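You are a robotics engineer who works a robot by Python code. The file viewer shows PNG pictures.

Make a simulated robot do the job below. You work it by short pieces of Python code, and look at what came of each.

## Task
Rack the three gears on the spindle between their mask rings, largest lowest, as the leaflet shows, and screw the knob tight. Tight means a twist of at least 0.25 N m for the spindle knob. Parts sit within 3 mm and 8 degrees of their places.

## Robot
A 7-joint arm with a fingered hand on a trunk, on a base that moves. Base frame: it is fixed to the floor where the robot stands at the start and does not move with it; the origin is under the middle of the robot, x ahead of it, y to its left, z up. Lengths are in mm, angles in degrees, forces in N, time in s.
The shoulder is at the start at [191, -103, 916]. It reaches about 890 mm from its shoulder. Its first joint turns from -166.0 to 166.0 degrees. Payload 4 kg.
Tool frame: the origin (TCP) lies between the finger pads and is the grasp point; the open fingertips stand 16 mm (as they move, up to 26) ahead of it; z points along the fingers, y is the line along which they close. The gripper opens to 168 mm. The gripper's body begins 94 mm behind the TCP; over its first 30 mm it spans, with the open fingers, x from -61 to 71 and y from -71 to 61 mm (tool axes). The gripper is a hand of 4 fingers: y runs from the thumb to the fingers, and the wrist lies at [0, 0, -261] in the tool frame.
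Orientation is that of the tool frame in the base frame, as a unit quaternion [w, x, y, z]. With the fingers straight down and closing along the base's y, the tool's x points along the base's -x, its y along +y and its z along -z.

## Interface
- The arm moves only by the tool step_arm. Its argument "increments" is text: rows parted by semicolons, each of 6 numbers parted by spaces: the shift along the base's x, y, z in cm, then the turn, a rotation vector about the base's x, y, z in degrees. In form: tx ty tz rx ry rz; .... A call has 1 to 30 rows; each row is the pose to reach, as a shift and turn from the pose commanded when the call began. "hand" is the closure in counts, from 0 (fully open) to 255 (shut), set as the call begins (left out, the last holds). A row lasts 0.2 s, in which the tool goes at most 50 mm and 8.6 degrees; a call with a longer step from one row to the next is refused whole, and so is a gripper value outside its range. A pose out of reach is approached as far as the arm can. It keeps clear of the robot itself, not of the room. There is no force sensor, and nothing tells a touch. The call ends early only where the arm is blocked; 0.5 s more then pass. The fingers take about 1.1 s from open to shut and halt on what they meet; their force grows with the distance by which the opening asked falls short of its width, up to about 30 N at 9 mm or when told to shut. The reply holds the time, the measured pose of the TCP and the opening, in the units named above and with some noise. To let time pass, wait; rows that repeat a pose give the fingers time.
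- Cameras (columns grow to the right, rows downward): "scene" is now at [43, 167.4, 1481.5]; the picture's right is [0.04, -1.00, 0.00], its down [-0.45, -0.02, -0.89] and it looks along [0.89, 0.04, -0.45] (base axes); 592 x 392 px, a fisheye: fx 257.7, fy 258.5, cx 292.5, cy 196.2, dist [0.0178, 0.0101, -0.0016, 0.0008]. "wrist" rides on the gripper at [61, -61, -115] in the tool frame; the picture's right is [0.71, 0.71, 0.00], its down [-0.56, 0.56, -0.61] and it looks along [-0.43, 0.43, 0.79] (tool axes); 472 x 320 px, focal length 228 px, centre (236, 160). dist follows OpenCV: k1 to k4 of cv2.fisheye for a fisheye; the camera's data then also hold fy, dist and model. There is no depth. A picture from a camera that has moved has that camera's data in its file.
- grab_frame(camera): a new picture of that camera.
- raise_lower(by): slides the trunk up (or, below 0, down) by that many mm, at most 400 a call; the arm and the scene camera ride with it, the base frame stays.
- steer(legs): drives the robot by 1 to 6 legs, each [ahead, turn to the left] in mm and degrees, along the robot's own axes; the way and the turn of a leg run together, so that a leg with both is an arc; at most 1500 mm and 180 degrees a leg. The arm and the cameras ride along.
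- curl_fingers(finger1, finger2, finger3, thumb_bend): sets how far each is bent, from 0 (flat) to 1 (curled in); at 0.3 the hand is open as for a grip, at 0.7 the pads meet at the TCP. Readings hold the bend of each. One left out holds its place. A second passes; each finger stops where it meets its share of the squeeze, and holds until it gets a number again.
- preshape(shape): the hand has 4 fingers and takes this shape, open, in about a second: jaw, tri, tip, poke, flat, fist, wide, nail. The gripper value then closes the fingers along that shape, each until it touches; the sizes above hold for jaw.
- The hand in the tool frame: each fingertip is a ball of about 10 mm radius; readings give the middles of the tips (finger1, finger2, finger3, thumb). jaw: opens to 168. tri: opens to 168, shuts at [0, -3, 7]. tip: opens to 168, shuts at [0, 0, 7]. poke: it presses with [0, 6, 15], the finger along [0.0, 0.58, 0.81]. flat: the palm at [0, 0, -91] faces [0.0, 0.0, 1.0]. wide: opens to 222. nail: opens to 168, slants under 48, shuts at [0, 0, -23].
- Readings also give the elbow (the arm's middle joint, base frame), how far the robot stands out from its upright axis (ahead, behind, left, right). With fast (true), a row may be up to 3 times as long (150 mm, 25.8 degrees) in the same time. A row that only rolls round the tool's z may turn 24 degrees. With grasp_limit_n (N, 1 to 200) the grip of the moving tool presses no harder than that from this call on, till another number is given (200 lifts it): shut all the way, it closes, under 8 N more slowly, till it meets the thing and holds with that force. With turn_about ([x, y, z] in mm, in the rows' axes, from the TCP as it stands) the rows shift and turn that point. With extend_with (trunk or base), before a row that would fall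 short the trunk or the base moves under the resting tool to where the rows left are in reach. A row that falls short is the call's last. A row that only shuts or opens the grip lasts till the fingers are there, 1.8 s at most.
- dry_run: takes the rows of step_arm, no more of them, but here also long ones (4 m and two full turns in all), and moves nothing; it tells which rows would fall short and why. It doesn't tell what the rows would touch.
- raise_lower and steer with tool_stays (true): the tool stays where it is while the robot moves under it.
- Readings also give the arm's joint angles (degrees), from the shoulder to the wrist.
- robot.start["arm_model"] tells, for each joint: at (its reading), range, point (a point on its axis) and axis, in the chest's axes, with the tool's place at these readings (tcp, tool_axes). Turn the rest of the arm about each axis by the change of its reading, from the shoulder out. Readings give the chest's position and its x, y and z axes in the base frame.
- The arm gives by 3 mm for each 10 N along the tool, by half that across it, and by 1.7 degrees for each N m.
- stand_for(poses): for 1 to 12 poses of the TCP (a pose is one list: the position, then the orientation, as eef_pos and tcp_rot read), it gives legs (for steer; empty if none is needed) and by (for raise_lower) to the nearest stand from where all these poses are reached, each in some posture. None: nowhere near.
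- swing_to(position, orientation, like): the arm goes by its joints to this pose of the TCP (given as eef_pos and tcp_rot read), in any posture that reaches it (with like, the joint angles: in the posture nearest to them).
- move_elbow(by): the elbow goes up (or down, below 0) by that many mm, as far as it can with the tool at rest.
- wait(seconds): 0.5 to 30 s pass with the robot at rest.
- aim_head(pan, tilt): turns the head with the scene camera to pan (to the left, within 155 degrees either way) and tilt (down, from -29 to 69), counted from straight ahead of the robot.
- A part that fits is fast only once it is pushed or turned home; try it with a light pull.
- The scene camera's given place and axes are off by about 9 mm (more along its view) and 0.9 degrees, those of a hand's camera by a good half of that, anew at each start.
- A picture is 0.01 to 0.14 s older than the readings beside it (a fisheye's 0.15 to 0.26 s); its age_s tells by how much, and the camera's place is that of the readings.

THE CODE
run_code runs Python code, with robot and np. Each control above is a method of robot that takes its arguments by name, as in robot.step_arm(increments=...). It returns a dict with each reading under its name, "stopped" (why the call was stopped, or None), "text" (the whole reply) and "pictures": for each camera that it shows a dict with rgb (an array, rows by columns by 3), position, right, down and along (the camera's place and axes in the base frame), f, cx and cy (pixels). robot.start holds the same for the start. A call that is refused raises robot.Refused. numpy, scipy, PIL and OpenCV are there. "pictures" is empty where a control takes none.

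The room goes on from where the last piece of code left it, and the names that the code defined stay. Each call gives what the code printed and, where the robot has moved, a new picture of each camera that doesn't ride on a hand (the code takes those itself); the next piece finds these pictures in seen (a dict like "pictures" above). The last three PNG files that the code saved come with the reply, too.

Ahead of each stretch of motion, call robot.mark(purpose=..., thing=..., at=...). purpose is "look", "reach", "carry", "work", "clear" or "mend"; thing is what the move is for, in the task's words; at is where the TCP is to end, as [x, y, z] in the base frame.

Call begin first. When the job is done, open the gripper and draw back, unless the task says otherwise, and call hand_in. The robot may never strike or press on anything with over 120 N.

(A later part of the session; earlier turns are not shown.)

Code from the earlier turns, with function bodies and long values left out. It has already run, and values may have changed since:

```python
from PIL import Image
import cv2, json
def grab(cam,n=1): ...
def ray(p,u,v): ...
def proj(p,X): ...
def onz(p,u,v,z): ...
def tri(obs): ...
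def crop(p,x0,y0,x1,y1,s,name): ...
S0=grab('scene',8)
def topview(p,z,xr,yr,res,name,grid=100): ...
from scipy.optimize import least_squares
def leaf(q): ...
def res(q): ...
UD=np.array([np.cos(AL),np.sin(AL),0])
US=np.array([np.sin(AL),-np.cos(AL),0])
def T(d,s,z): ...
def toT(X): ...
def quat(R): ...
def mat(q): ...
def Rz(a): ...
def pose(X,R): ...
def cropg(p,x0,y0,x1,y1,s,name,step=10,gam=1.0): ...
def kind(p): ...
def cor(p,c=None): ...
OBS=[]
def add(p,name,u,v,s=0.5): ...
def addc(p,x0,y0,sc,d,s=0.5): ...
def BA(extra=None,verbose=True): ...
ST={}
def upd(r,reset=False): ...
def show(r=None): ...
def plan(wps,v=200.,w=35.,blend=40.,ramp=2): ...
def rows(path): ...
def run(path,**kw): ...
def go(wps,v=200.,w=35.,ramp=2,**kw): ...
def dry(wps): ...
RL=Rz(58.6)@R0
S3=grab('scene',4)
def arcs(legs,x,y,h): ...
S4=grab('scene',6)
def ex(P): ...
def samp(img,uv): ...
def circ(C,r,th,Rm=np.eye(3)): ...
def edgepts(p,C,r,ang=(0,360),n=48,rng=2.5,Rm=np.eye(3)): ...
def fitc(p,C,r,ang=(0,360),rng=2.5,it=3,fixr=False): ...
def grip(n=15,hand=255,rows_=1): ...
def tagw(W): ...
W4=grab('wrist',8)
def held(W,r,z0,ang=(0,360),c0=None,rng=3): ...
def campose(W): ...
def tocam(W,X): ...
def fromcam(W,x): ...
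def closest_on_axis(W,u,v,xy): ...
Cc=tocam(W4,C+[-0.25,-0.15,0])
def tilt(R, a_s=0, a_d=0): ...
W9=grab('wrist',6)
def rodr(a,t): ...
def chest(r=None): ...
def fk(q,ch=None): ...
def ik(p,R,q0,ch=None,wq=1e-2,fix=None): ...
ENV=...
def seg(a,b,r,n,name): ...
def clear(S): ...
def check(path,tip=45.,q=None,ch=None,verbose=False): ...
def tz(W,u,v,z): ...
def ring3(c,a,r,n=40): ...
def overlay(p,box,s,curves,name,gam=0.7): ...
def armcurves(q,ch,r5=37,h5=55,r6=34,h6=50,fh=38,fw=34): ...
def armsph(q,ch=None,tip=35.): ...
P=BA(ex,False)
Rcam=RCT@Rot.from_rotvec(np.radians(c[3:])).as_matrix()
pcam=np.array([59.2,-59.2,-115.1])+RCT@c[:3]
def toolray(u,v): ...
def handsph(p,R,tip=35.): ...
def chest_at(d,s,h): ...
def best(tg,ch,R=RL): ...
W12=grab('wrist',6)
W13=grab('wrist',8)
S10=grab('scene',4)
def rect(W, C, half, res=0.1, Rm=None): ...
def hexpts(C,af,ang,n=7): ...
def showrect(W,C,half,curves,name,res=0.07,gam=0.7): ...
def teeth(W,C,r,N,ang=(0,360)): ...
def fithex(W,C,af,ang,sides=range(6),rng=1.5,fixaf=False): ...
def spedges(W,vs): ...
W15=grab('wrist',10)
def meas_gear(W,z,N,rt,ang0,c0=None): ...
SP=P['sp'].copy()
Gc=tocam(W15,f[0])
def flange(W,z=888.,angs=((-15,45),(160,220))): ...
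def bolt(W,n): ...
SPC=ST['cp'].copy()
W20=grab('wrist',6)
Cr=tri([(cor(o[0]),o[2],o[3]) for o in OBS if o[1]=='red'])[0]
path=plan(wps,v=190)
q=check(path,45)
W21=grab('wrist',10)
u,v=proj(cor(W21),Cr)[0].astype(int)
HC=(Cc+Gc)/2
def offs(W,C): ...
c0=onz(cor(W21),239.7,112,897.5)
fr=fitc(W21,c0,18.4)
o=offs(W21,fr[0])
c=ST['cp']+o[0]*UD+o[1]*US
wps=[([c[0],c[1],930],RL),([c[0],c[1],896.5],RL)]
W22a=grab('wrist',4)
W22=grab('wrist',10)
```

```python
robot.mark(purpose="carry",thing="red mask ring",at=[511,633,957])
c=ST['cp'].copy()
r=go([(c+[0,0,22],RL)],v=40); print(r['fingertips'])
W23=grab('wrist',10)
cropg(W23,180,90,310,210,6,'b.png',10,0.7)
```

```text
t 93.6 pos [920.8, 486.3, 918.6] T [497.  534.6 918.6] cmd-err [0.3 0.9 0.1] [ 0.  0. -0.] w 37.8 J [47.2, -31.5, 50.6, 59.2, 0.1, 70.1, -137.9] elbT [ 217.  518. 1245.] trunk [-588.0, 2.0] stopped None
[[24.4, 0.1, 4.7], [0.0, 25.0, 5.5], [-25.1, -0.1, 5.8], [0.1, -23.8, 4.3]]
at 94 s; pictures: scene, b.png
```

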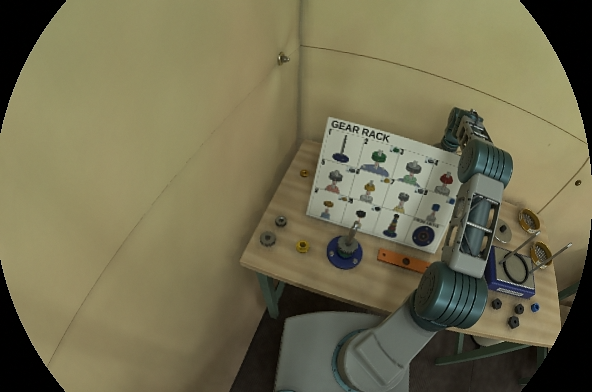

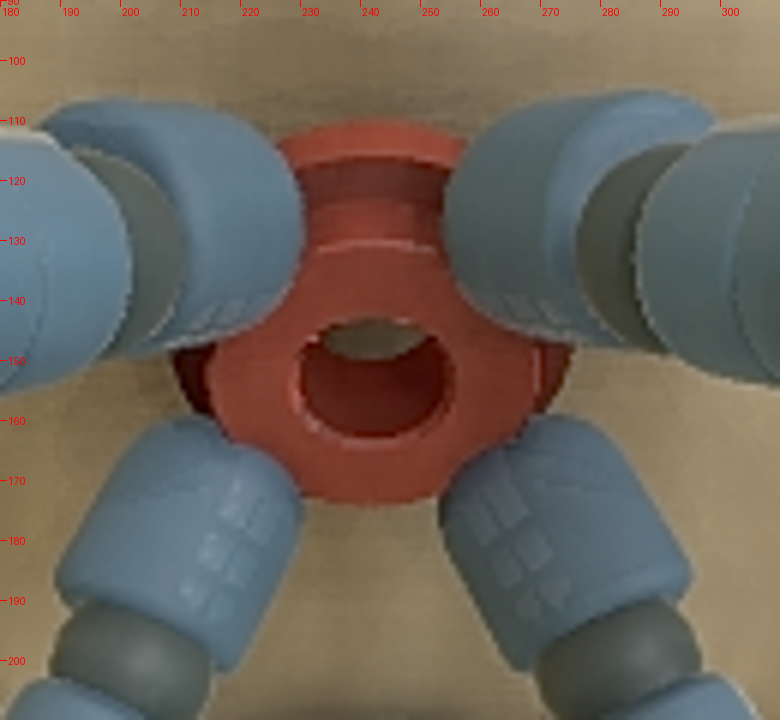

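```python
def intool(W,X):
    pc,Rc=campose(W); return pcam+Rcam@(Rc.T@(np.array(X)-pc))
def fitring(W,c0,parts,z_free=True):
    # parts: list of (radius, dz, (a0,a1)); fit one centre (x,y,z) in the base frame
    q=cor(W); C=np.array(c0,float)
    for it in range(4):
        E=[edgepts(W,C+[0,0,dz],r,a,n=max(6,int((a[1]-a[0])/6)),rng=2.5 if it==0 else 1.3) for r,dz,a in parts]
        def f(x):
            out=[]
            for (r,dz,a),e in zip(parts,E):
                X=np.array([onz(q,u,v,x[2]+dz) for u,v in e]); out.append(np.hypot(X[:,0]-x[0],X[:,1]-x[1])-r)
            return np.concatenate(out)
        s=least_squares(f,C,loss='soft_l1',f_scale=0.15); C=s.x
    return C,np.median(np.abs(s.fun))
Ca,e=fitring(W22a,onz(cor(W22a),243.3,158.5,897.5),[(18.75,0,(0,360)),(8.8,0,(0,360))]); print(Ca,e,intool(W22a,Ca))
Cb,e=fitring(W23,onz(cor(W23),242.4,153.6,913),[(18.75,0,(80,128)),(18.75,0,(263,303)),(18.75,0,(-5,30)),(18.75,0,(178,210)),(8.8,0,(0,360))]); print(Cb,e,intool(W23,Cb))
th=np.linspace(0,6.3,60)
overlay(W23,(195,100,290,190),10,[(circ(Cb,18.75,th),'yellow'),(circ(Cb,8.8,th),'yellow'),(circ(Cb-[0,0,17],23.6,th),'cyan')]+[(ring3(ST['p']+ST['R']@np.array(t),ST['p']+ST['R']@np.array(t)-cor(W23)['position'],9),'white') for t in ST['r']['fingertips']],'a.png')
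print(intool(W4,fromcam(W4,Cc)),intool(W15,fromcam(W15,Gc)))
```

```text
[920.65017176 487.93059346 896.31297394] 0.20340465408622865 [-1.1611649   1.43119098  1.02886537]
[919.22860368 484.54728609 912.59543432] 0.22648208776681766 [-0.92812877  1.01564398  5.82258382]
[-0.67112438  1.65391715  1.2337686 ] [-0.03711441 -0.09587102  1.00829092]
at 94 s; pictures: a.png
```

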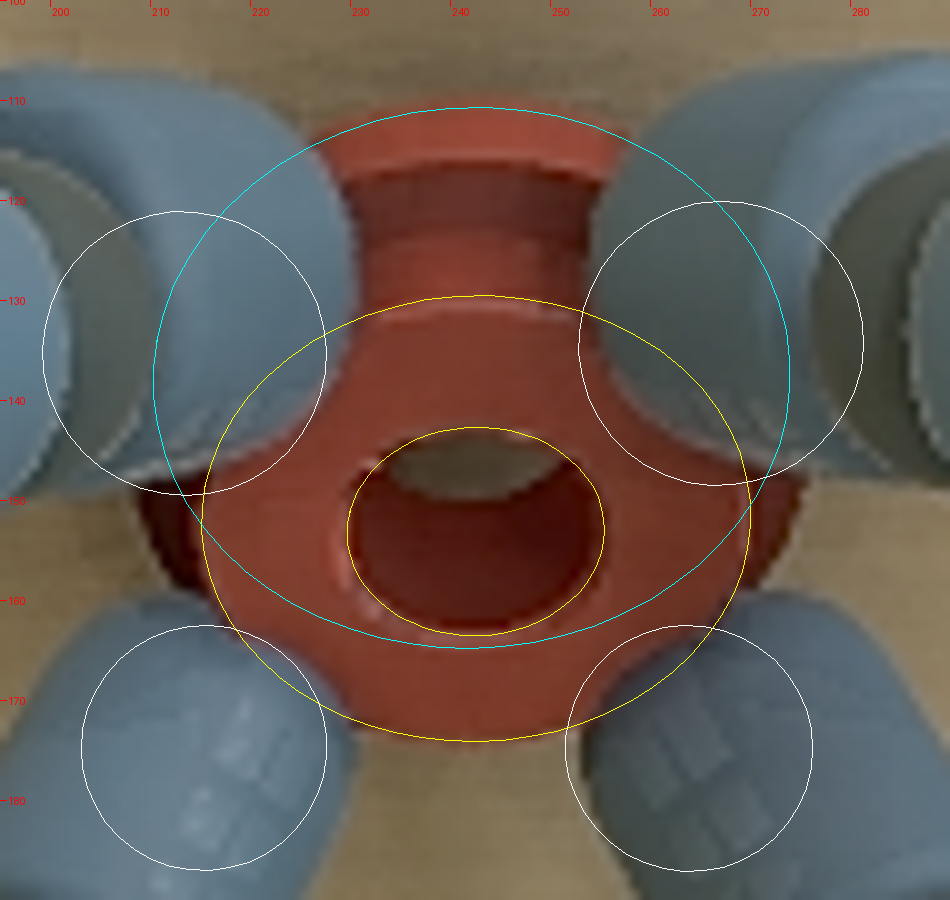

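```python
r=upd(robot.wait(seconds=2)); print(r['fingertips'],r['width'])
W24=grab('wrist',10)
REDP=[(18.75,0,(80,128)),(18.75,0,(263,303)),(18.75,0,(-5,30)),(18.75,0,(178,210)),(8.8,0,(0,360))]
Cb2,e=fitring(W24,fromcam(W24,tocam(W23,Cb)),REDP); print(Cb2,e,intool(W24,Cb2))
def shift(Wa,Wb,box):
    x0,y0,x1,y1=box; a=Wa['rgbf'][y0:y1,x0:x1].mean(2); b=Wb['rgbf'][y0:y1,x0:x1].mean(2)
    M=np.eye(2,3,dtype=np.float32)
    try: cc,M=cv2.findTransformECC(a.astype(np.float32),b.astype(np.float32),M,cv2.MOTION_TRANSLATION,(3,100,1e-6),None,3); return M[:,2].round(2),round(cc,3)
    except Exception as e: return None
print(shift(W23,W24,(232,112,254,170)))
```

```text
[[24.4, 0.1, 4.7], [0.0, 25.0, 5.5], [-25.1, -0.1, 5.8], [0.1, -23.8, 4.3]] 37.8
[919.24031949 484.44861076 912.55494397] 0.226752040871407 [-0.85783005  0.97658518  5.66441223]
(array([-0.01, -0.  ], dtype=float32), 0.999)
at 96 s; pictures: scene
```

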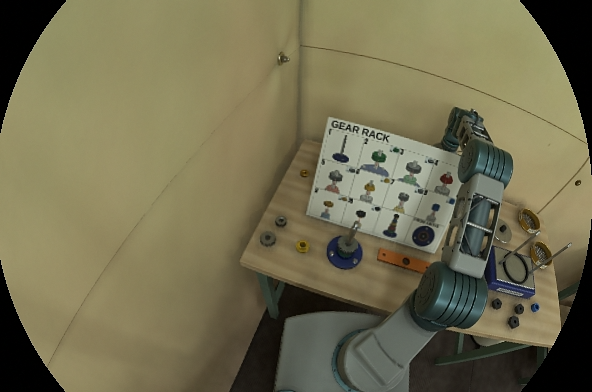

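```python
Rc_=tocam(W24,Cb2)
it=ST['R']@(intool(W24,Cb2)-intool(W15,fromcam(W15,Gc))); print(it)
tg=np.array([SPC[0]-it[0],SPC[1]-it[1],0])
wps=[(T(495,535,965),RL),(T(466,520,1110),RL),(T(426,485,1190),RL),(T(310,410,1190),RL),(tg+[0,0,1100],RL),(tg+[0,0,1072],RL)]
path=plan(wps,v=[120,160,160,160,160,90]); check(path,25); print(len(path)); print(robot.dry_run(increments=rows(path[:30]))['text'])
run(path)
W25=grab('wrist',10)
def tipest(W):
    f=flange(W)[0]+[-0.75,-1.2]; b=(bolt(W,'b1')+bolt(W,'b3'))/2-[11.03,18.4]; return (f+b)/2,(f-b).round(2)
Cn,e=fitring(W25,fromcam(W25,Rc_),REDP); print(toT(Cn),e,intool(W25,Cn),tipest(W25),shift(W23,W25,(232,128,254,170)))
cropg(W25,170,30,320,200,6,'a.png',10,0.7)
```

```text
[-0.48704019  1.25957465 -4.65612131]
ikerr 0.0 q [ 31. -72. -25. 127.   0.  78. -81.] {'lwall': (227, 'finger', 23), 'bwall': (23, 'finger', 0), 'table': (28, 'tip', 0), 'leaf': (27, 'tip', 11), 'post': (229, 'elbow', 0), 'spindle': (15, 'tip', 24)}
25
every row is in reach
fingertips at the last pose, as now bent (base frame): [[500.0, 613.0, 1067.0], [491.0, 646.0, 1067.0], [525.0, 654.0, 1067.0], [533.0, 621.0, 1067.0]]
t 101.1 pos [513.2, 632.3, 1073.4] T [ 135.2  296.8 1073.4] cmd-err [1.7 0.5 1.4] [ 0.  0. -0.] w 37.4 J [11.6, -44.2, -36.1, 134.0, 0.6, 82.1, -90.0] elbT [ -71.  502. 1338.] trunk [-588.0, 2.0] stopped None
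[ 134.26494927  295.3744588  1068.17411407] 0.30013510074157157 [-1.21905105  0.98799844  5.95539066] (array([135.20665047, 293.95504542]), array([ 0.15, -0.37])) (array([2.95, 2.64], dtype=float32), 0.537)
at 101 s; pictures: scene, a.png
```

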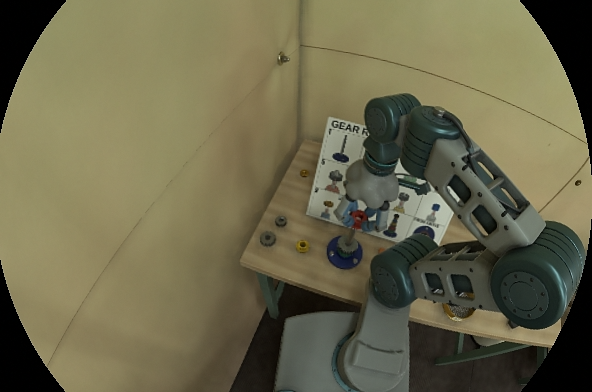

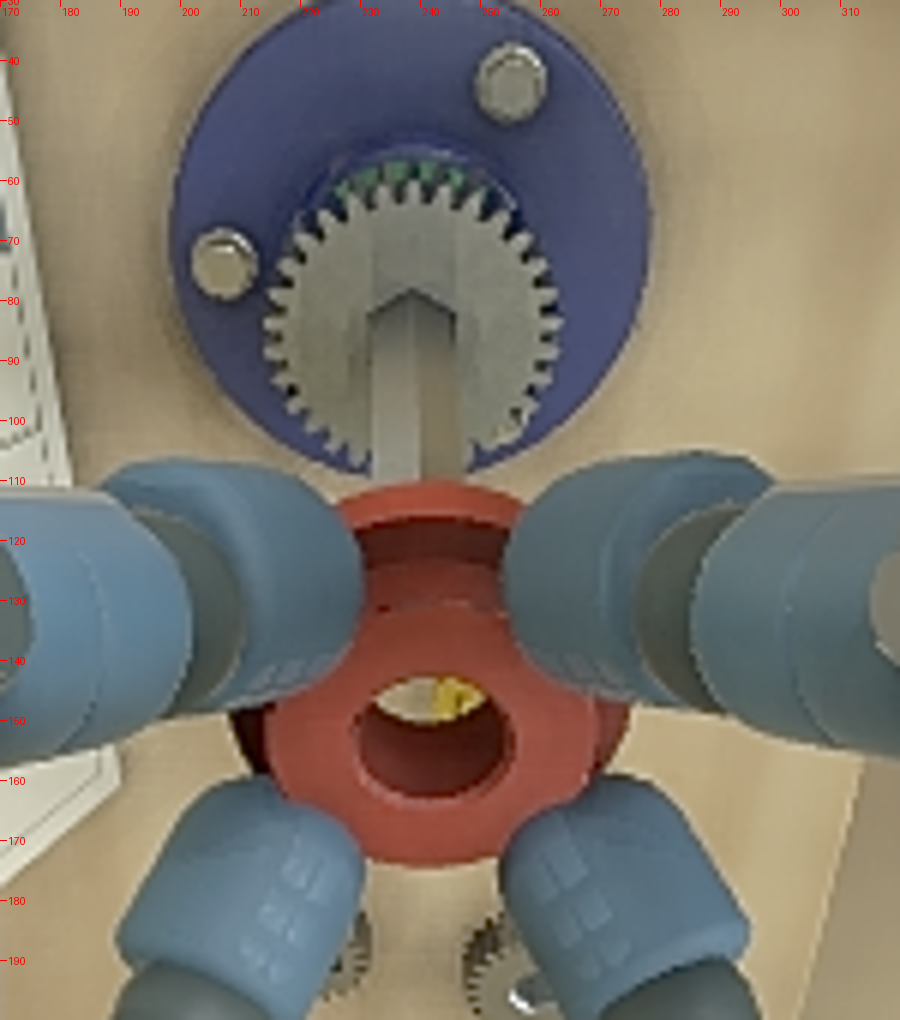

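```python
c=ST['cp']+0.95*UD-1.3*US
go([([c[0],c[1],1067],RL),([c[0],c[1],1034],RL),([c[0],c[1],961],RL)],v=[25,30,65])
W26=grab('wrist',6)
cropg(W26,170,80,320,240,6,'a.png',10,0.7)
print(ST['r']['fingertips'])
```

```text
t 104.7 pos [513.5, 633.7, 961.8] T [135.8 295.5 961.8] cmd-err [1.3 0.4 0.8] [-0.1 -0.1 -0. ] w 37.2 J [25.0, -64.6, -19.9, 145.9, 0.2, 54.1, -82.5] elbT [ -18.  494. 1362.] trunk [-588.0, 2.0] stopped None
[[24.4, 0.1, 4.7], [0.0, 25.0, 5.5], [-25.1, -0.1, 5.8], [0.1, -23.8, 4.3]]
at 105 s; pictures: scene, a.png
```

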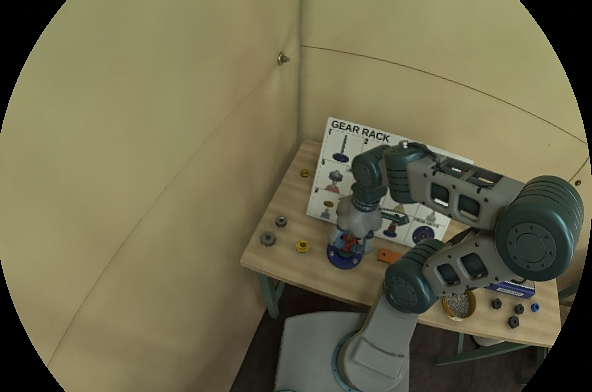

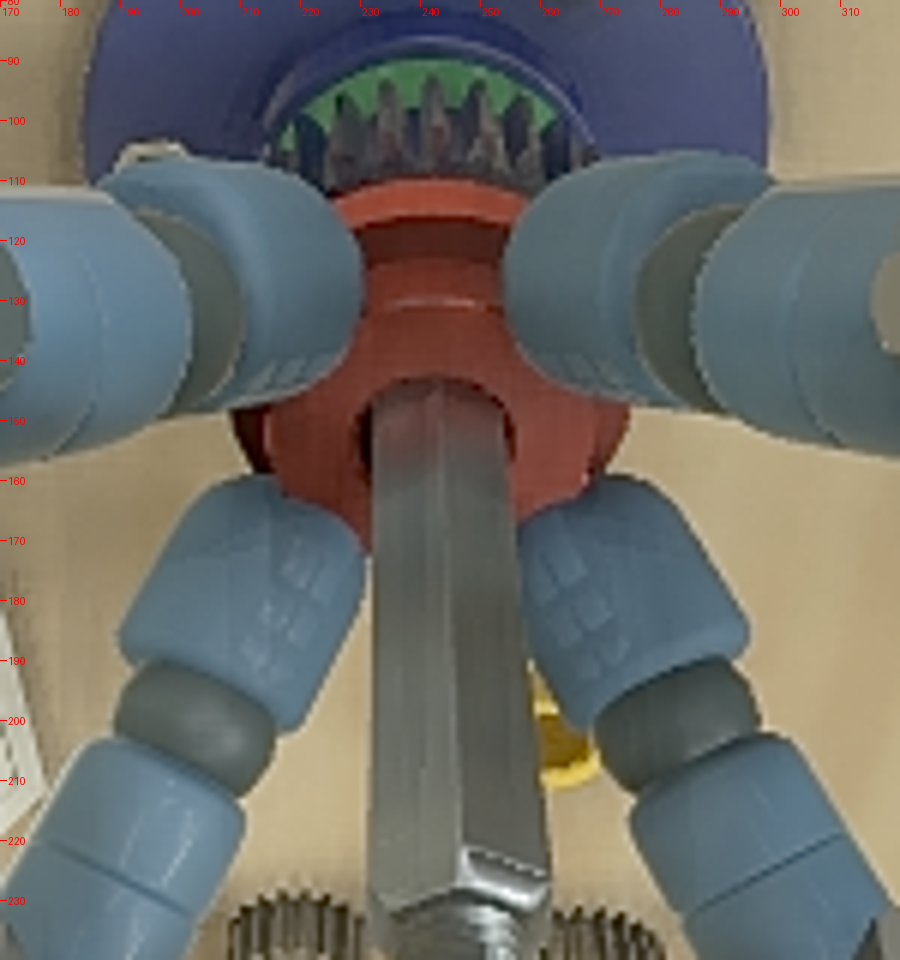

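```python
SPC=ST['cp'].copy()
robot.mark(purpose="clear",thing="red mask ring",at=[512,633,1090])
r=upd(robot.step_arm(increments='0 0 0 0 0 0',hand=172)); show(); print(r['fingertips'])
W27=grab('wrist',6)
ims=[cropg(S0,55,135,115,180,8,None,10),cropg(S4,180,25,240,70,8,None,10),cropg(S10,265,30,325,75,8,None,10),cropg(S3,85,40,145,85,8,None,10)]
im=Image.new('RGB',(960,720))
for i,a in enumerate(ims): im.paste(a,((i%2)*480,(i//2)*360))
im.save('a.png')
cropg(W27,170,80,320,290,5,'b.png',10,0.7)
```

```text
t 105.9 pos [513.4, 635.7, 962.0] T [136.2 293.6 962. ] cmd-err [1.2 2.4 1. ] [ 0.1 -0.1 -0. ] w 53.6 J [25.0, -64.5, -19.8, 146.1, 0.1, 53.8, -82.6] elbT [ -18.  494. 1362.] trunk [-588.0, 2.0] stopped None
[[36.5, -0.3, 6.8], [-0.3, 36.7, 5.8], [-36.8, 0.1, 7.1], [0.4, -36.2, 6.8]]
at 106 s; pictures: scene, a.png, b.png
```

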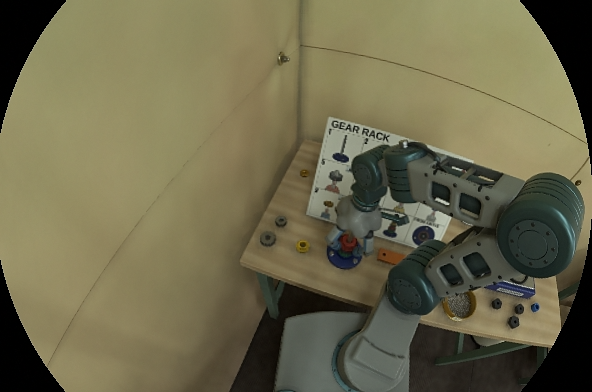

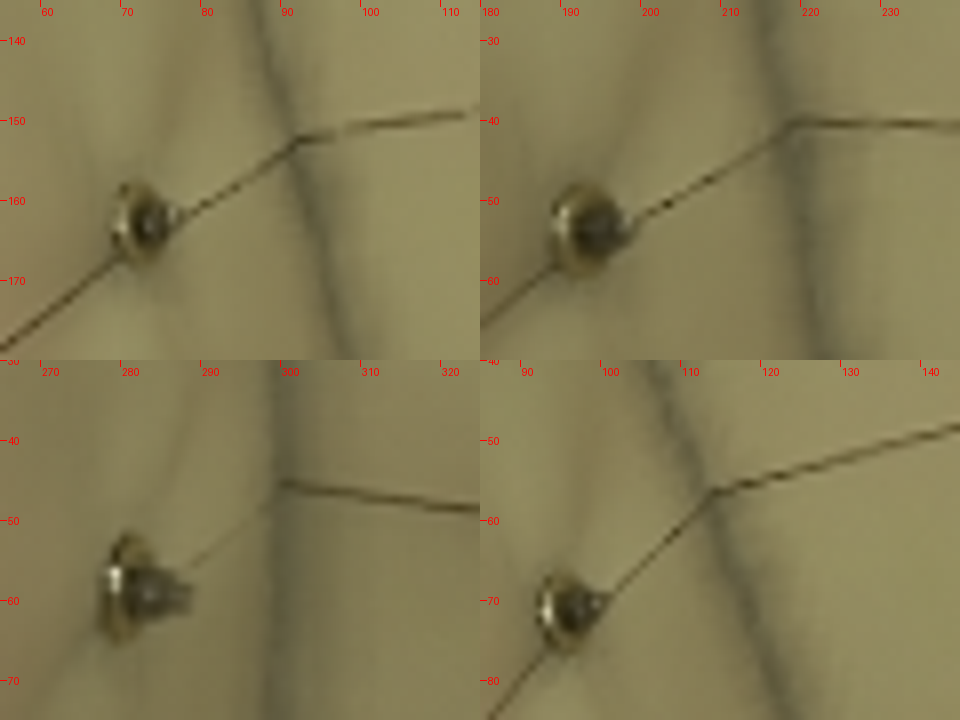

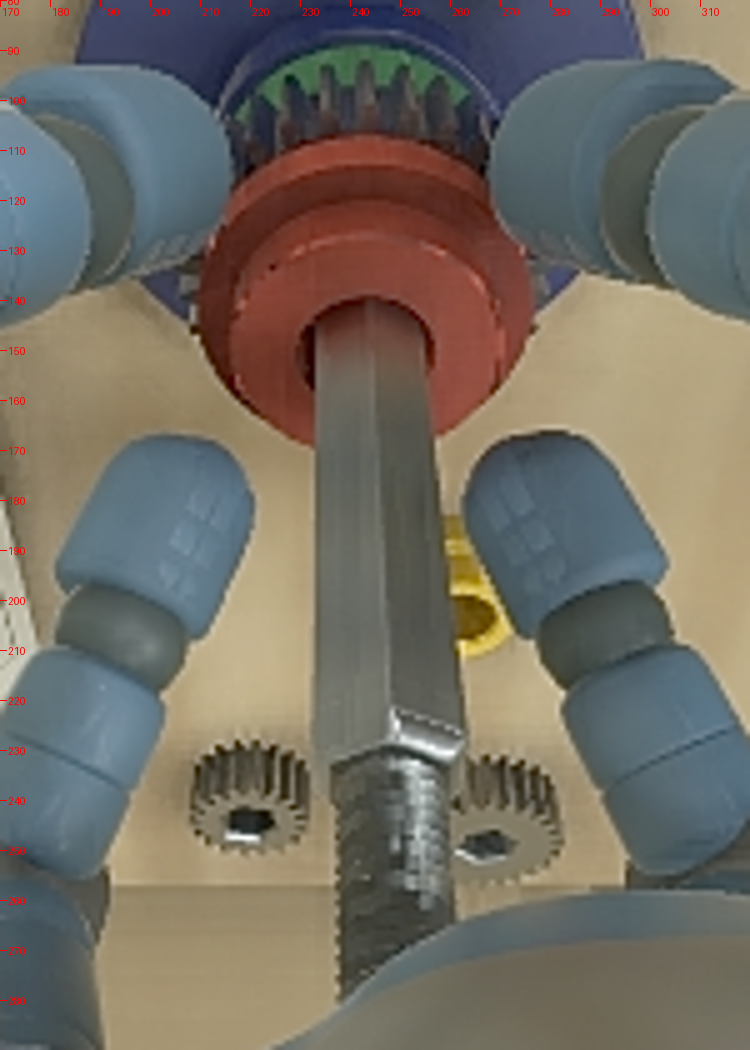

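```python
X,e=tri([(cor(S0),55+296/8,135+142/8),(cor(S4),180+314/8,25+124/8),(cor(S10),265+283/8,30+124/8),(cor(S3),85+232/8,40+135/8)]); print(toT(X),e)
# wall line through the seam points at that height
for S,(u,v) in ((S0,(55,135+348/8)),(S4,(180,25+326/8)),(S3,(85+10/8,85))): print(tz(S,u,v,X[2]))
cropg(S10,30,40,310,392,3,'a.png',20,0.8)
Rt=tilt(RL,5)
wps=[([SPC[0],SPC[1],1085],RL),(T(115,190,1075),RL),(T(97,88,975),Rt)]
path=plan(wps,v=190); q=check(path,37); check([(T(96.4,79,900),Rt)],37,q=q)
```

```text
[ 605.52558164  -12.82685816 1248.08797818] [array([-0.,  0.]), array([ 0.1, -0.1]), array([ 0., -0.]), array([-0. ,  0.1])]
[ 312.9   -7.5 1248.1]
[ 370.5  -13.1 1248.1]
[ 351.    -9.9 1248.1]
ikerr 0.0 q [  4. -64.  -1. 125.  -2.  51. -60.] {'lwall': (17, 'finger', 11), 'bwall': (380, 'finger', 0), 'table': (74, 'tip', 0), 'leaf': (79, 'tip', 0), 'post': (348, 'upper', 2), 'spindle': (16, 'palm', 0)}
ikerr 0.0 q [  3. -64.  11. 129.  -2.  36. -60.] {'lwall': (8, 'finger', 0), 'bwall': (418, 'finger', 0), 'table': (1, 'tip', 0), 'leaf': (79, 'finger', 0), 'post': (407, 'upper', 0), 'spindle': (89, 'cam', 0)}
at 106 s; pictures: a.png
```

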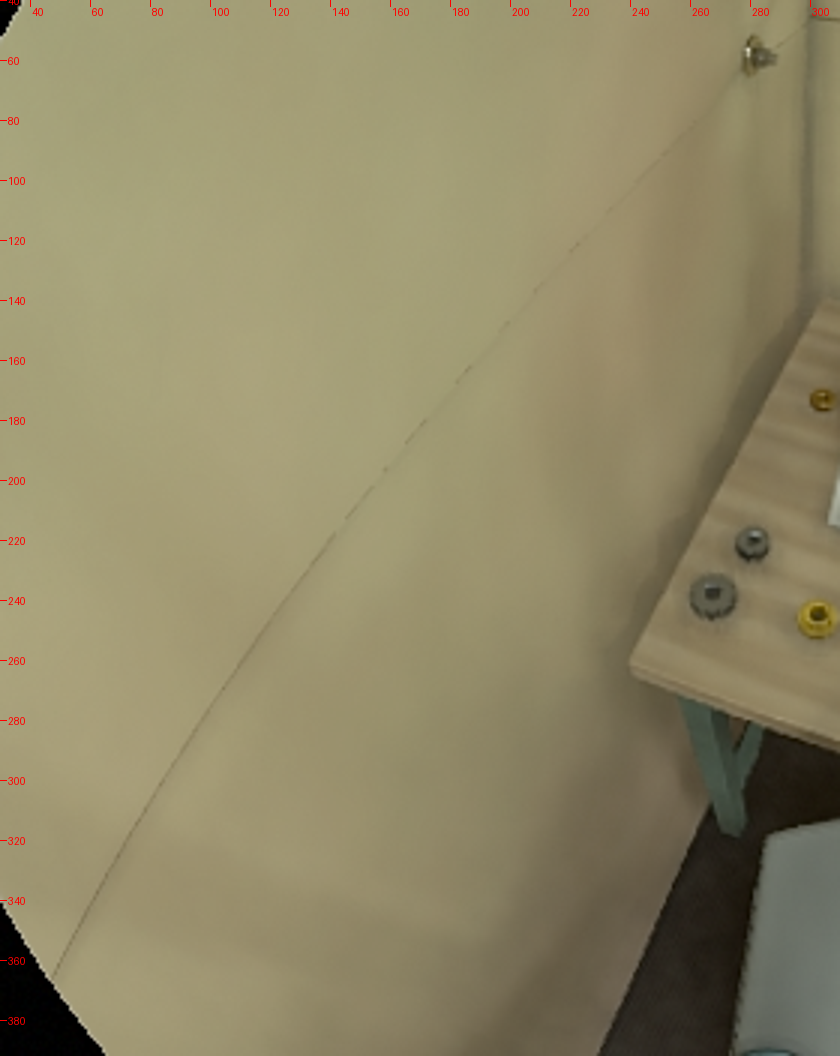

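```python
print(tz(S10,30+600/3,392,0),tz(S10,30+708/3,40+805/3,0))
ENV.update(wall_s=-8.,wall_d=600.)
robot.mark(purpose="reach",thing="medium gear",at=T(96,77,899).round().tolist())
wps=[([SPC[0],SPC[1],1088],RL),(T(112,170,1070),RL),(T(96,82,962),RL)]
check(plan(wps,v=190),42)
go(wps,v=190,hand=158)
W28=grab('wrist',10)
cropg(W28,0,0,472,320,3,'a.png',20)
u,v=proj(cor(W28),P['gm'])[0].astype(int)
cropg(W28,u-40,v-42,u+40,v+38,12,'b.png',10,0.7)
```

```text
[-462.1    3.7    0. ] [77.9 -1.4  0. ]
ikerr 0.0 q [  1. -63.   5. 121.  -0.  54. -60.] {'lwall': (26, 'finger', 12), 'bwall': (402, 'finger', 0), 'table': (66, 'tip', 12), 'leaf': (75, 'tip', 0), 'post': (348, 'upper', 2), 'spindle': (15, 'palm', 0)}
t 108.9 pos [423.9, 833.0, 962.9] T [ 95.6  80.7 962.9] cmd-err [-0.7  1.1  0.9] [-0.1 -0.1 -0. ] w 63.8 J [2.9, -65.6, 5.9, 119.6, 0.1, 54.7, -59.4] elbT [  31.  325. 1361.] trunk [-588.0, 2.0] stopped None
at 109 s; pictures: scene, a.png, b.png
```

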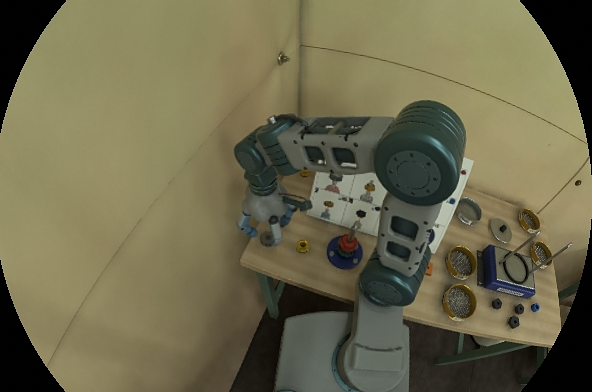

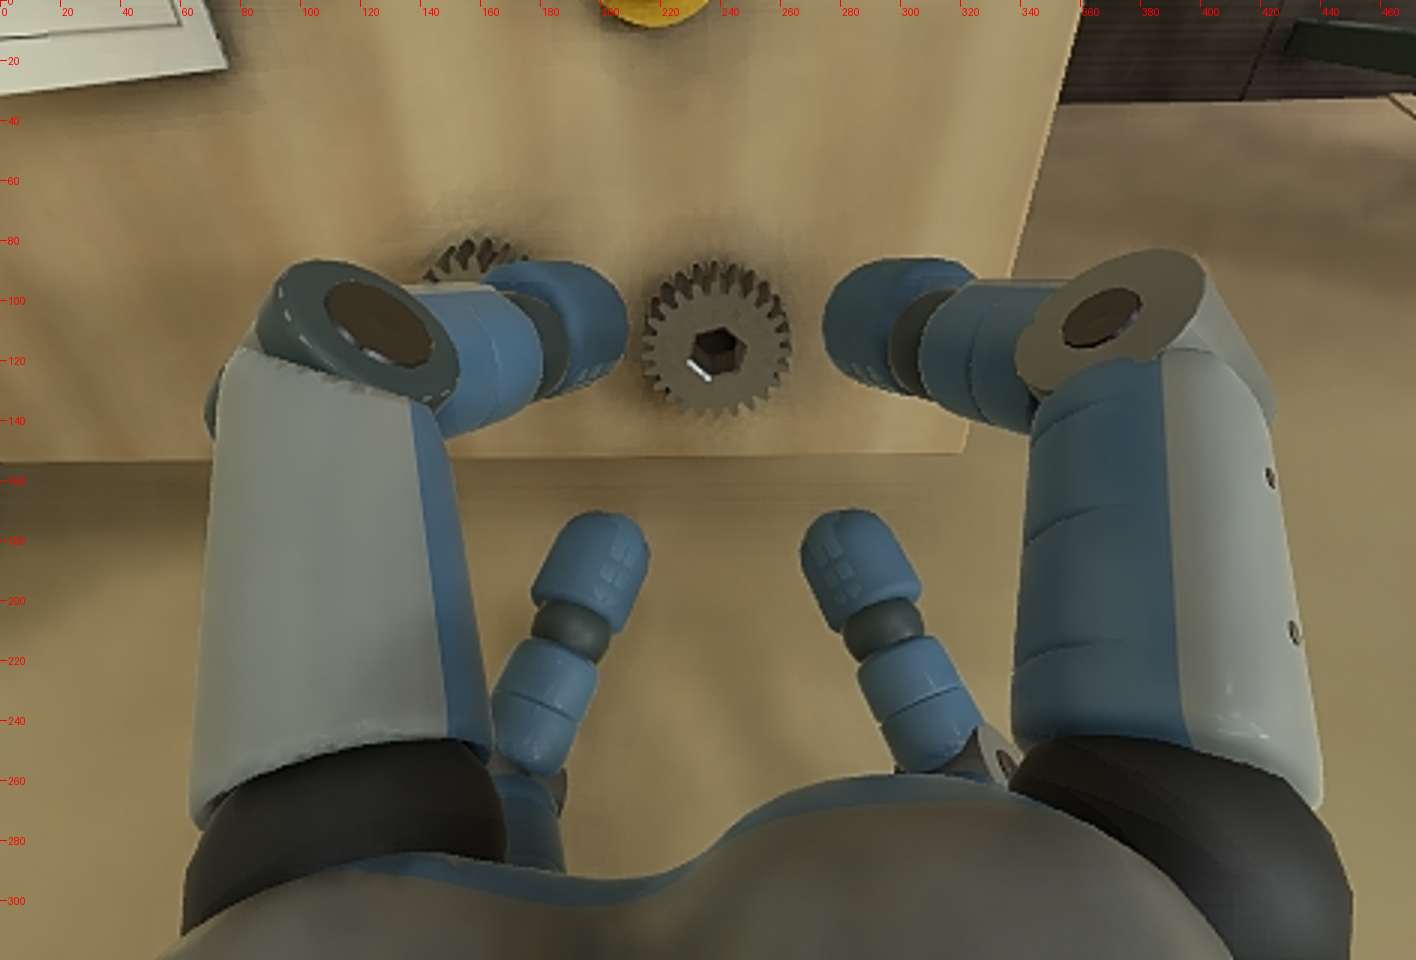

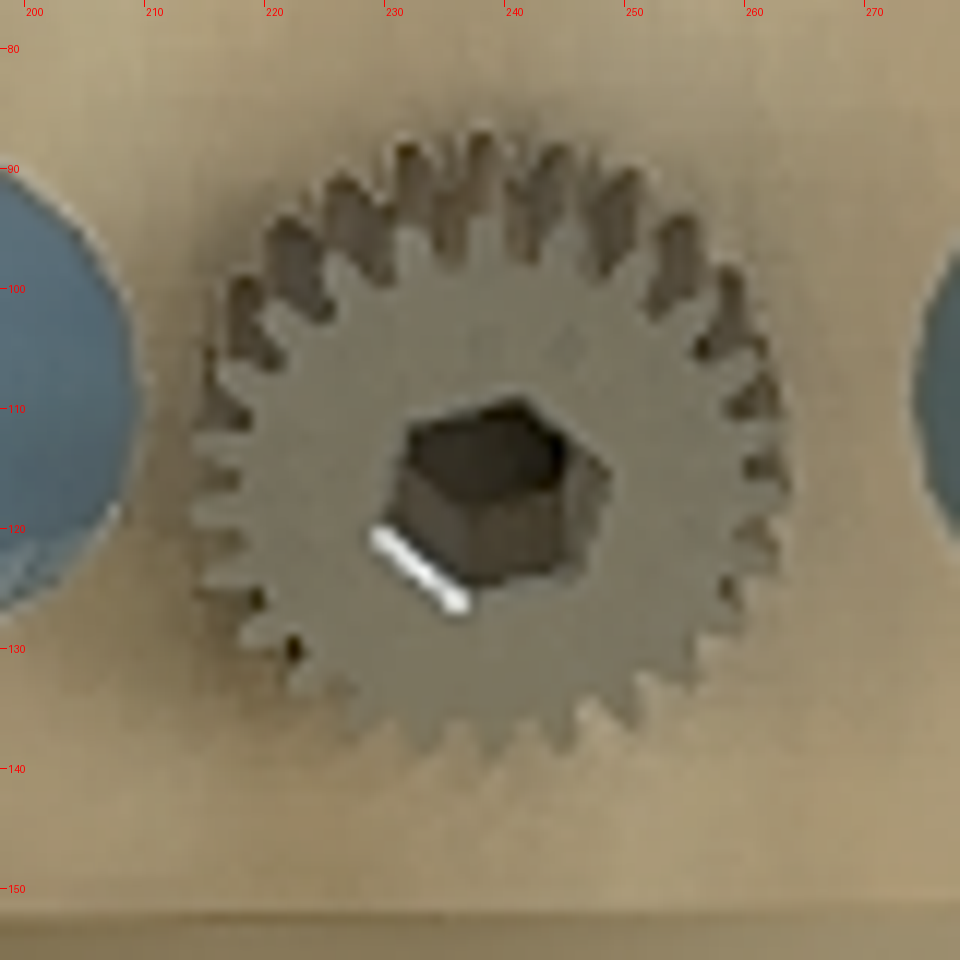

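```python
ENV.update(wall_s=0.)
c0=onz(cor(W28),238.8,117.6,897.5)
f=fithex(W28,c0,15.0,103.6-15); print(f,toT(f[0]),[(N,np.round(teeth(W28,f[0],20.3,N),2)) for N in (23,24,25)])
o=offs(W28,f[0]); print(o)
c=ST['cp']+o[0]*UD+(o[1]+0.5)*US
wps=[([c[0],c[1],925],RL),([c[0],c[1],899],RL)]
check(plan(wps),38)
go(wps,v=[100,60],hand=163)
grip(12)
W29=grab('wrist',10)
cropg(W29,190,100,300,200,9,'a.png',10,0.7)
m=meas_gear(W29,897.5,24,20.3,88.6); print(m,intool(W29,m[0][0]))
showrect(W29,m[0][0],30,[(hexpts(m[0][0],m[0][1],m[2]),'red'),(circ(m[0][0],22.7,np.linspace(0,6.3,60)),'red')],'b.png')
```

```text
(array([422.94183301, 836.48366784, 897.5       ]), np.float64(14.893553095596376), np.float64(90.5978850137501), np.float64(0.17777120107787958)) [ 95.4823337  77.1309238 897.5      ] [(23, array([4.03, 2.32])), (24, array([3.81, 0.33])), (25, array([ 0.98, -0.24]))]
[  1.81441814  -3.48999328 -64.04419326]
ikerr 0.0 q [  3. -66.  15. 123.  -0.  42. -60.] {'lwall': (17, 'finger', 2), 'bwall': (440, 'finger', 2), 'table': (2, 'tip', 3), 'leaf': (80, 'finger', 3), 'post': (407, 'upper', 1), 'spindle': (98, 'cam', 1)}
t 110.5 pos [425.7, 836.9, 898.4] T [ 98.3  77.4 898.4] cmd-err [ 0.   1.7 -0.6] [ 0.1 -0.1 -0. ] w 60.3 J [5.8, -68.7, 15.9, 121.2, 0.1, 43.0, -59.1] elbT [  45.  295. 1344.] trunk [-588.0, 2.0] stopped None
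t 112.0 pos [425.6, 836.8, 898.5] T [ 98.1  77.4 898.5] cmd-err [-0.1  1.6 -0.5] [ 0.1 -0.1 -0. ] w 40.0 J [5.8, -68.8, 15.8, 121.2, 0.1, 43.0, -59.1] elbT [  45.  295. 1344.] trunk [-588.0, 2.0] stopped None
[[27.6, 0.9, 6.4], [0.0, 29.5, 7.5], [-30.3, 0.4, 6.8], [0.2, -27.7, 5.9]] [0.61, 0.6, 0.6, 0.6]
((array([424.74540839, 836.07673848, 897.5       ]), np.float64(16.26924735203804), np.float64(90.28327691091806), np.float64(0.13442013735932878)), np.float64(4.6089097004759685), np.float64(89.5265606517303)) [-0.79376847  0.36016144  1.3722538 ]
at 112 s; pictures: scene, a.png, b.png
```

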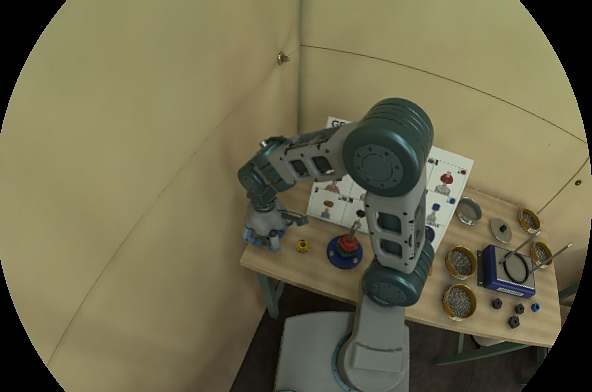

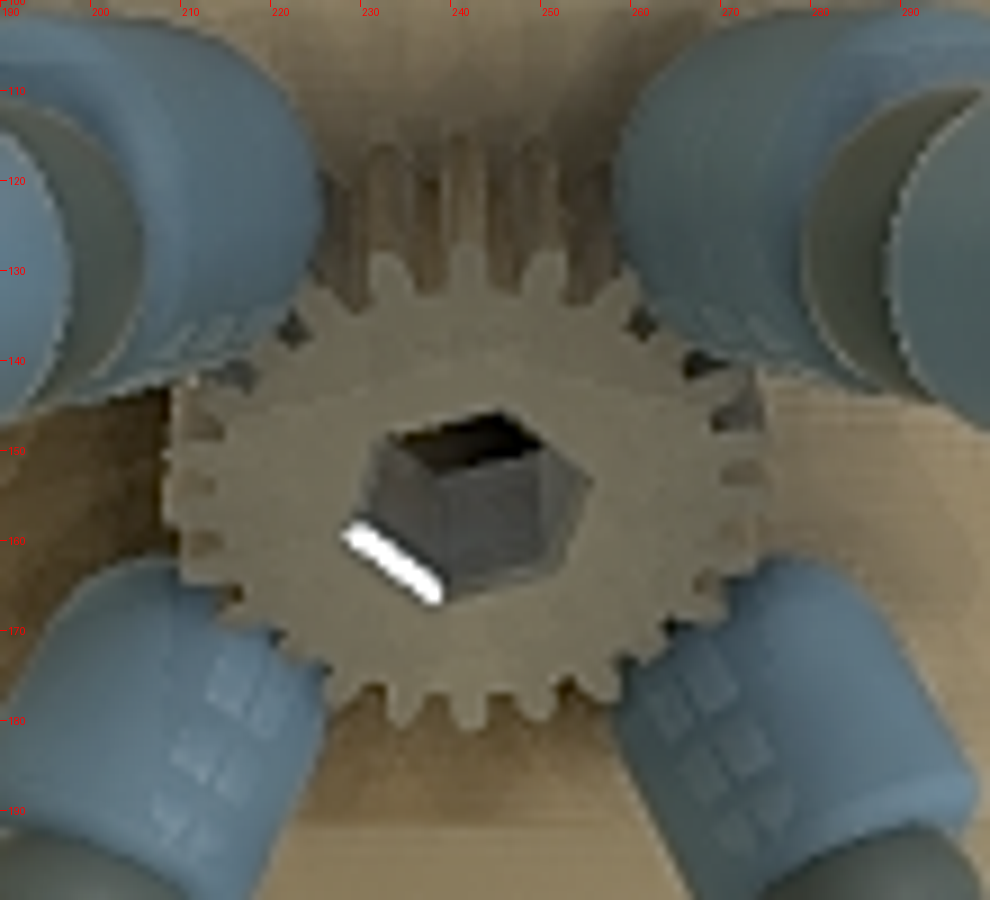

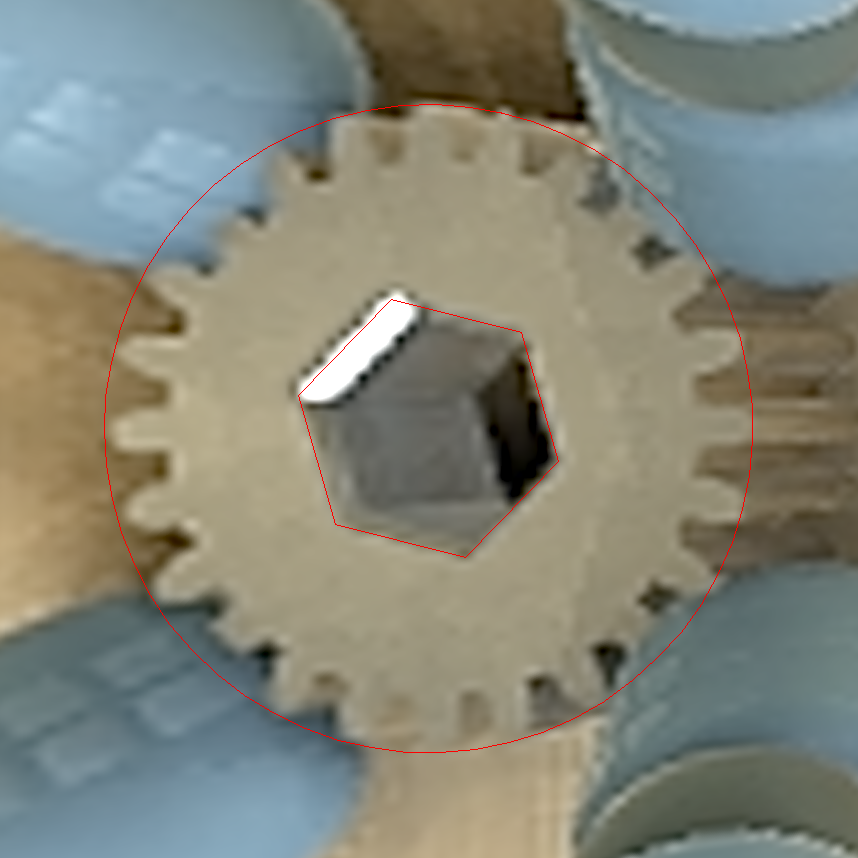

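```python
robot.mark(purpose="carry",thing="medium gear",at=[512,633,974])
Gc2=tocam(W29,m[0][0]); Rm_=Rz(103.8-89.6)@RL
SPT=SPC+RL@intool(W24,Cb2); SPT[2]=SP[2]   # commanded-frame place of the spindle axis
it=Rm_@intool(W29,m[0][0]); tg=np.array([SPT[0]-it[0],SPT[1]-it[1],0]); print(toT(tg))
wps=[(T(98,84,945),RL),(T(120,200,1090),Rm_),(tg+[0,0,1090],Rm_),(tg+[0,0,1068],Rm_)]
path=plan(wps,v=[130,190,160,90]); check(path,30)
run(path)
W30=grab('wrist',10)
G=fromcam(W30,Gc2); m=meas_gear(W30,G[2],24,20.3,103.8); print(toT(G),m,toT(m[0][0]))
print(flange(W30,angs=((0,55),(178,232))),(bolt(W30,'b1')+bolt(W30,'b3'))/2-[11.03,18.4])
cropg(W30,170,20,320,200,6,'a.png',10,0.7)
```

```text
[134.23774152 295.17842967   0.        ]
ikerr 0.0 q [ 31. -73. -24. 127.  -0.  77. -95.] {'lwall': (20, 'finger', 0), 'bwall': (397, 'finger', 11), 'table': (8, 'tip', 0), 'leaf': (85, 'finger', 0), 'post': (340, 'upper', 11), 'spindle': (17, 'tip', 13)}
t 115.3 pos [512.3, 634.5, 1068.2] T [ 134.8  294.5 1068.2] cmd-err [0.4 0.8 0.2] [ 0.1  0.1 -0.2] w 40.5 J [29.7, -70.5, -25.0, 127.4, -0.5, 77.5, -94.8] elbT [ -35.  530. 1354.] trunk [-588.0, 2.0] stopped None
[ 134.50632042  294.09049685 1067.77420466] ((array([ 511.81493578,  634.37878235, 1067.77420466]), np.float64(15.389850774383781), np.float64(104.16548745497913), np.float64(0.44696029326965725)), np.float64(2.672985154423422), np.float64(104.84030839435643)) [ 134.34015375  294.4667997  1067.77420466]
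(array([135.02, 295.51]), np.float64(52.07), np.float64(0.14)) [134.30444052 294.46781694]
at 115 s; pictures: scene, a.png
```

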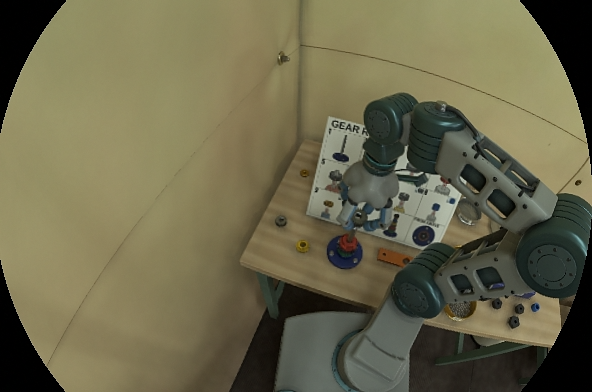

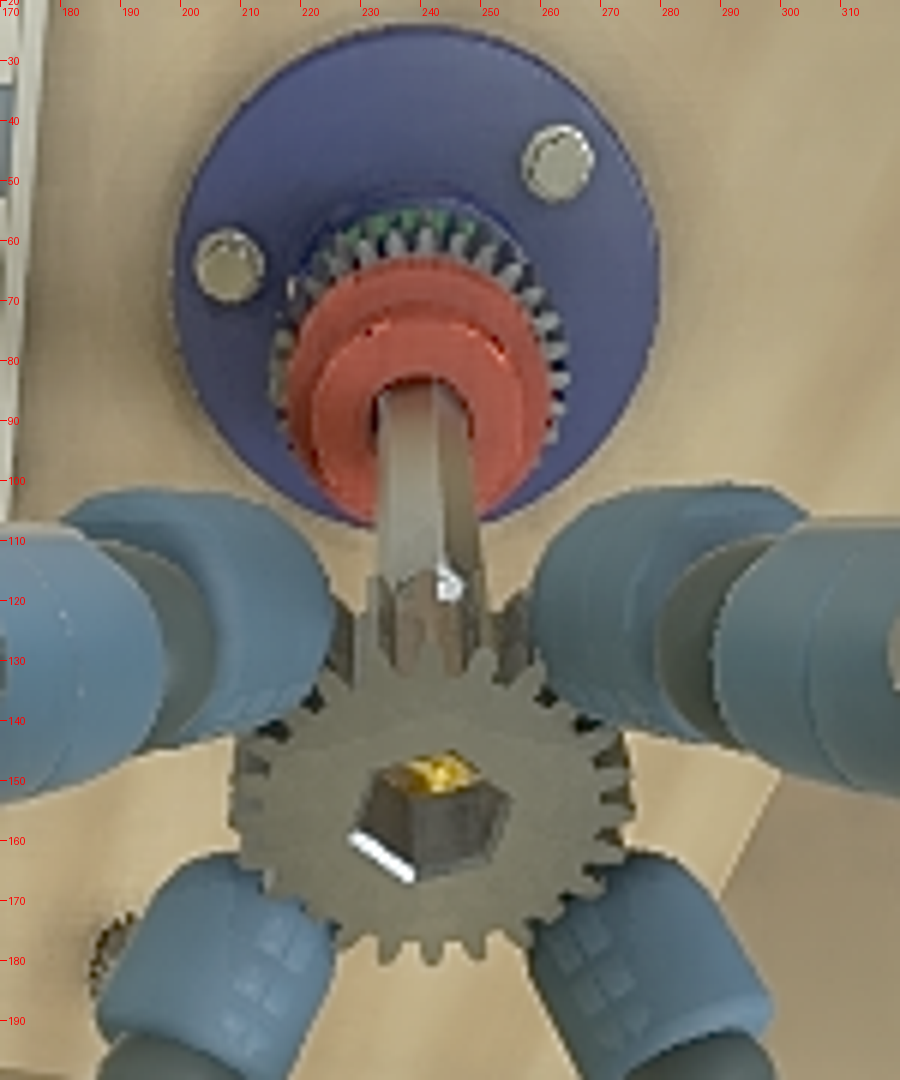

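```python
c=ST['cp']-0.1*UD+0.1*US
go([([c[0],c[1],1046],Rm_),([c[0],c[1],1028],Rm_)],v=[45,22])
W31=grab('wrist',6)
G=fromcam(W31,Gc2); print(toT(G), shift(W30,W31,(215,168,270,182)))
cropg(W31,190,100,300,200,9,'a.png',10,0.7)
```

```text
t 117.7 pos [513.8, 632.4, 1028.9] T [ 135.8  296.9 1028.9] cmd-err [ 2.  -1.1  0.9] [ 0.   0.2 -0.4] w 40.8 J [29.9, -70.9, -23.5, 134.3, -0.1, 69.2, -95.0] elbT [ -30.  524. 1358.] trunk [-588.0, 2.0] stopped None
[ 134.9741912   294.98110575 1028.51558891] (array([0.14, 0.16], dtype=float32), 0.944)
at 118 s; pictures: scene, a.png
```

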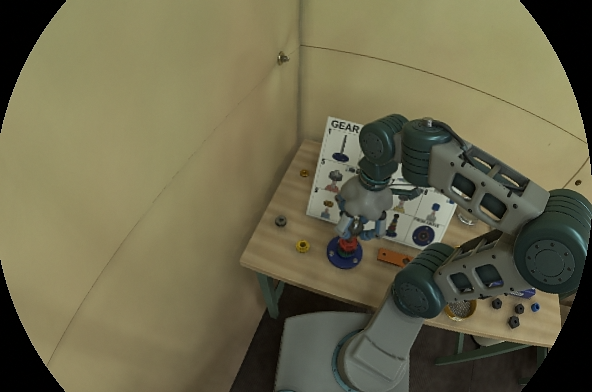

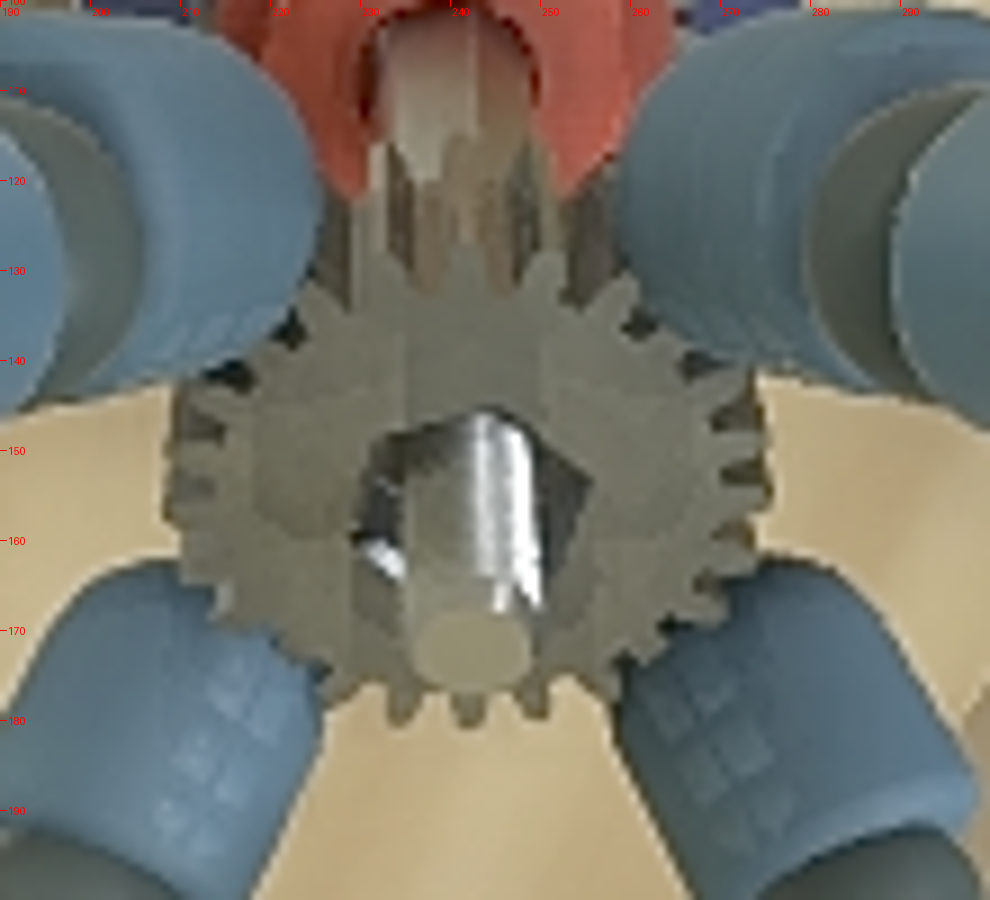

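```python
c=ST['cp'].copy()
go([([c[0],c[1],972.5],Rm_)],v=60)
W32a=grab('wrist',4)
robot.mark(purpose="clear",thing="medium gear",at=[512,633,1088])
r=upd(robot.step_arm(increments='0 0 0 0 0 0',hand=168)); show()
W32=grab('wrist',6)
im=Image.new('RGB',(1320,840)); im.paste(cropg(W32a,190,70,300,210,6,None,10,0.7),(0,0)); im.paste(cropg(W32,190,70,300,210,6,None,10,0.7),(660,0)); im.save('a.png')
print('top z',closest_on_axis(W32,*proj(cor(W32),[SP[0],SP[1],970.5])[0],SP[:2]))
Ry=Rz(-60)@RL
wps=[([c[0],c[1],1085],Rm_),(T(112,195,1070),Rz(-45)@RL),(T(109,177,1020),Ry),(T(109,177,965),Ry)]
path=plan(wps,v=170,w=40); q=check(path,38); check([(T(109,177,901),Ry)],33,q=q); print(robot.dry_run(increments=rows(path))['text'])
```

```text
t 119.6 pos [512.4, 633.1, 972.2] T [134.6 295.8 972.2] cmd-err [ 0.6 -0.4 -0.3] [0.  0.  0.1] w 41.1 J [36.1, -78.4, -14.2, 139.0, 0.0, 55.2, -94.2] elbT [ -10.  509. 1368.] trunk [-588.0, 2.0] stopped None
t 120.6 pos [511.5, 633.6, 971.7] T [133.9 295.1 971.7] cmd-err [-0.3  0.1 -0.8] [0.  0.  0.1] w 57.6 J [36.0, -78.4, -14.2, 138.9, -0.1, 55.3, -94.1] elbT [ -10.  509. 1368.] trunk [-588.0, 2.0] stopped None
top z [511.51180975 633.54485719 970.5       ]
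ikerr 0.0 q [ 18. -76.  -4. 131.  -0.  53.  -5.] {'lwall': (97, 'finger', 14), 'bwall': (393, 'finger', 0), 'table': (69, 'tip', 16), 'leaf': (77, 'finger', 0), 'post': (333, 'upper', 1), 'spindle': (16, 'tip', 7)}
ikerr 0.0 q [ 18. -76.   6. 135.  -0.  39.  -5.] {'lwall': (100, 'finger', 0), 'bwall': (414, 'finger', 0), 'table': (5, 'tip', 0), 'leaf': (55, 'finger', 0), 'post': (369, 'upper', 0), 'spindle': (47, 'finger', 0)}
every row is in reach
fingertips at the last pose, as now bent (base frame): [[422.0, 745.0, 958.0], [461.0, 782.0, 958.0], [498.0, 743.0, 958.0], [459.0, 706.0, 959.0]]
at 121 s; pictures: scene, a.png
```

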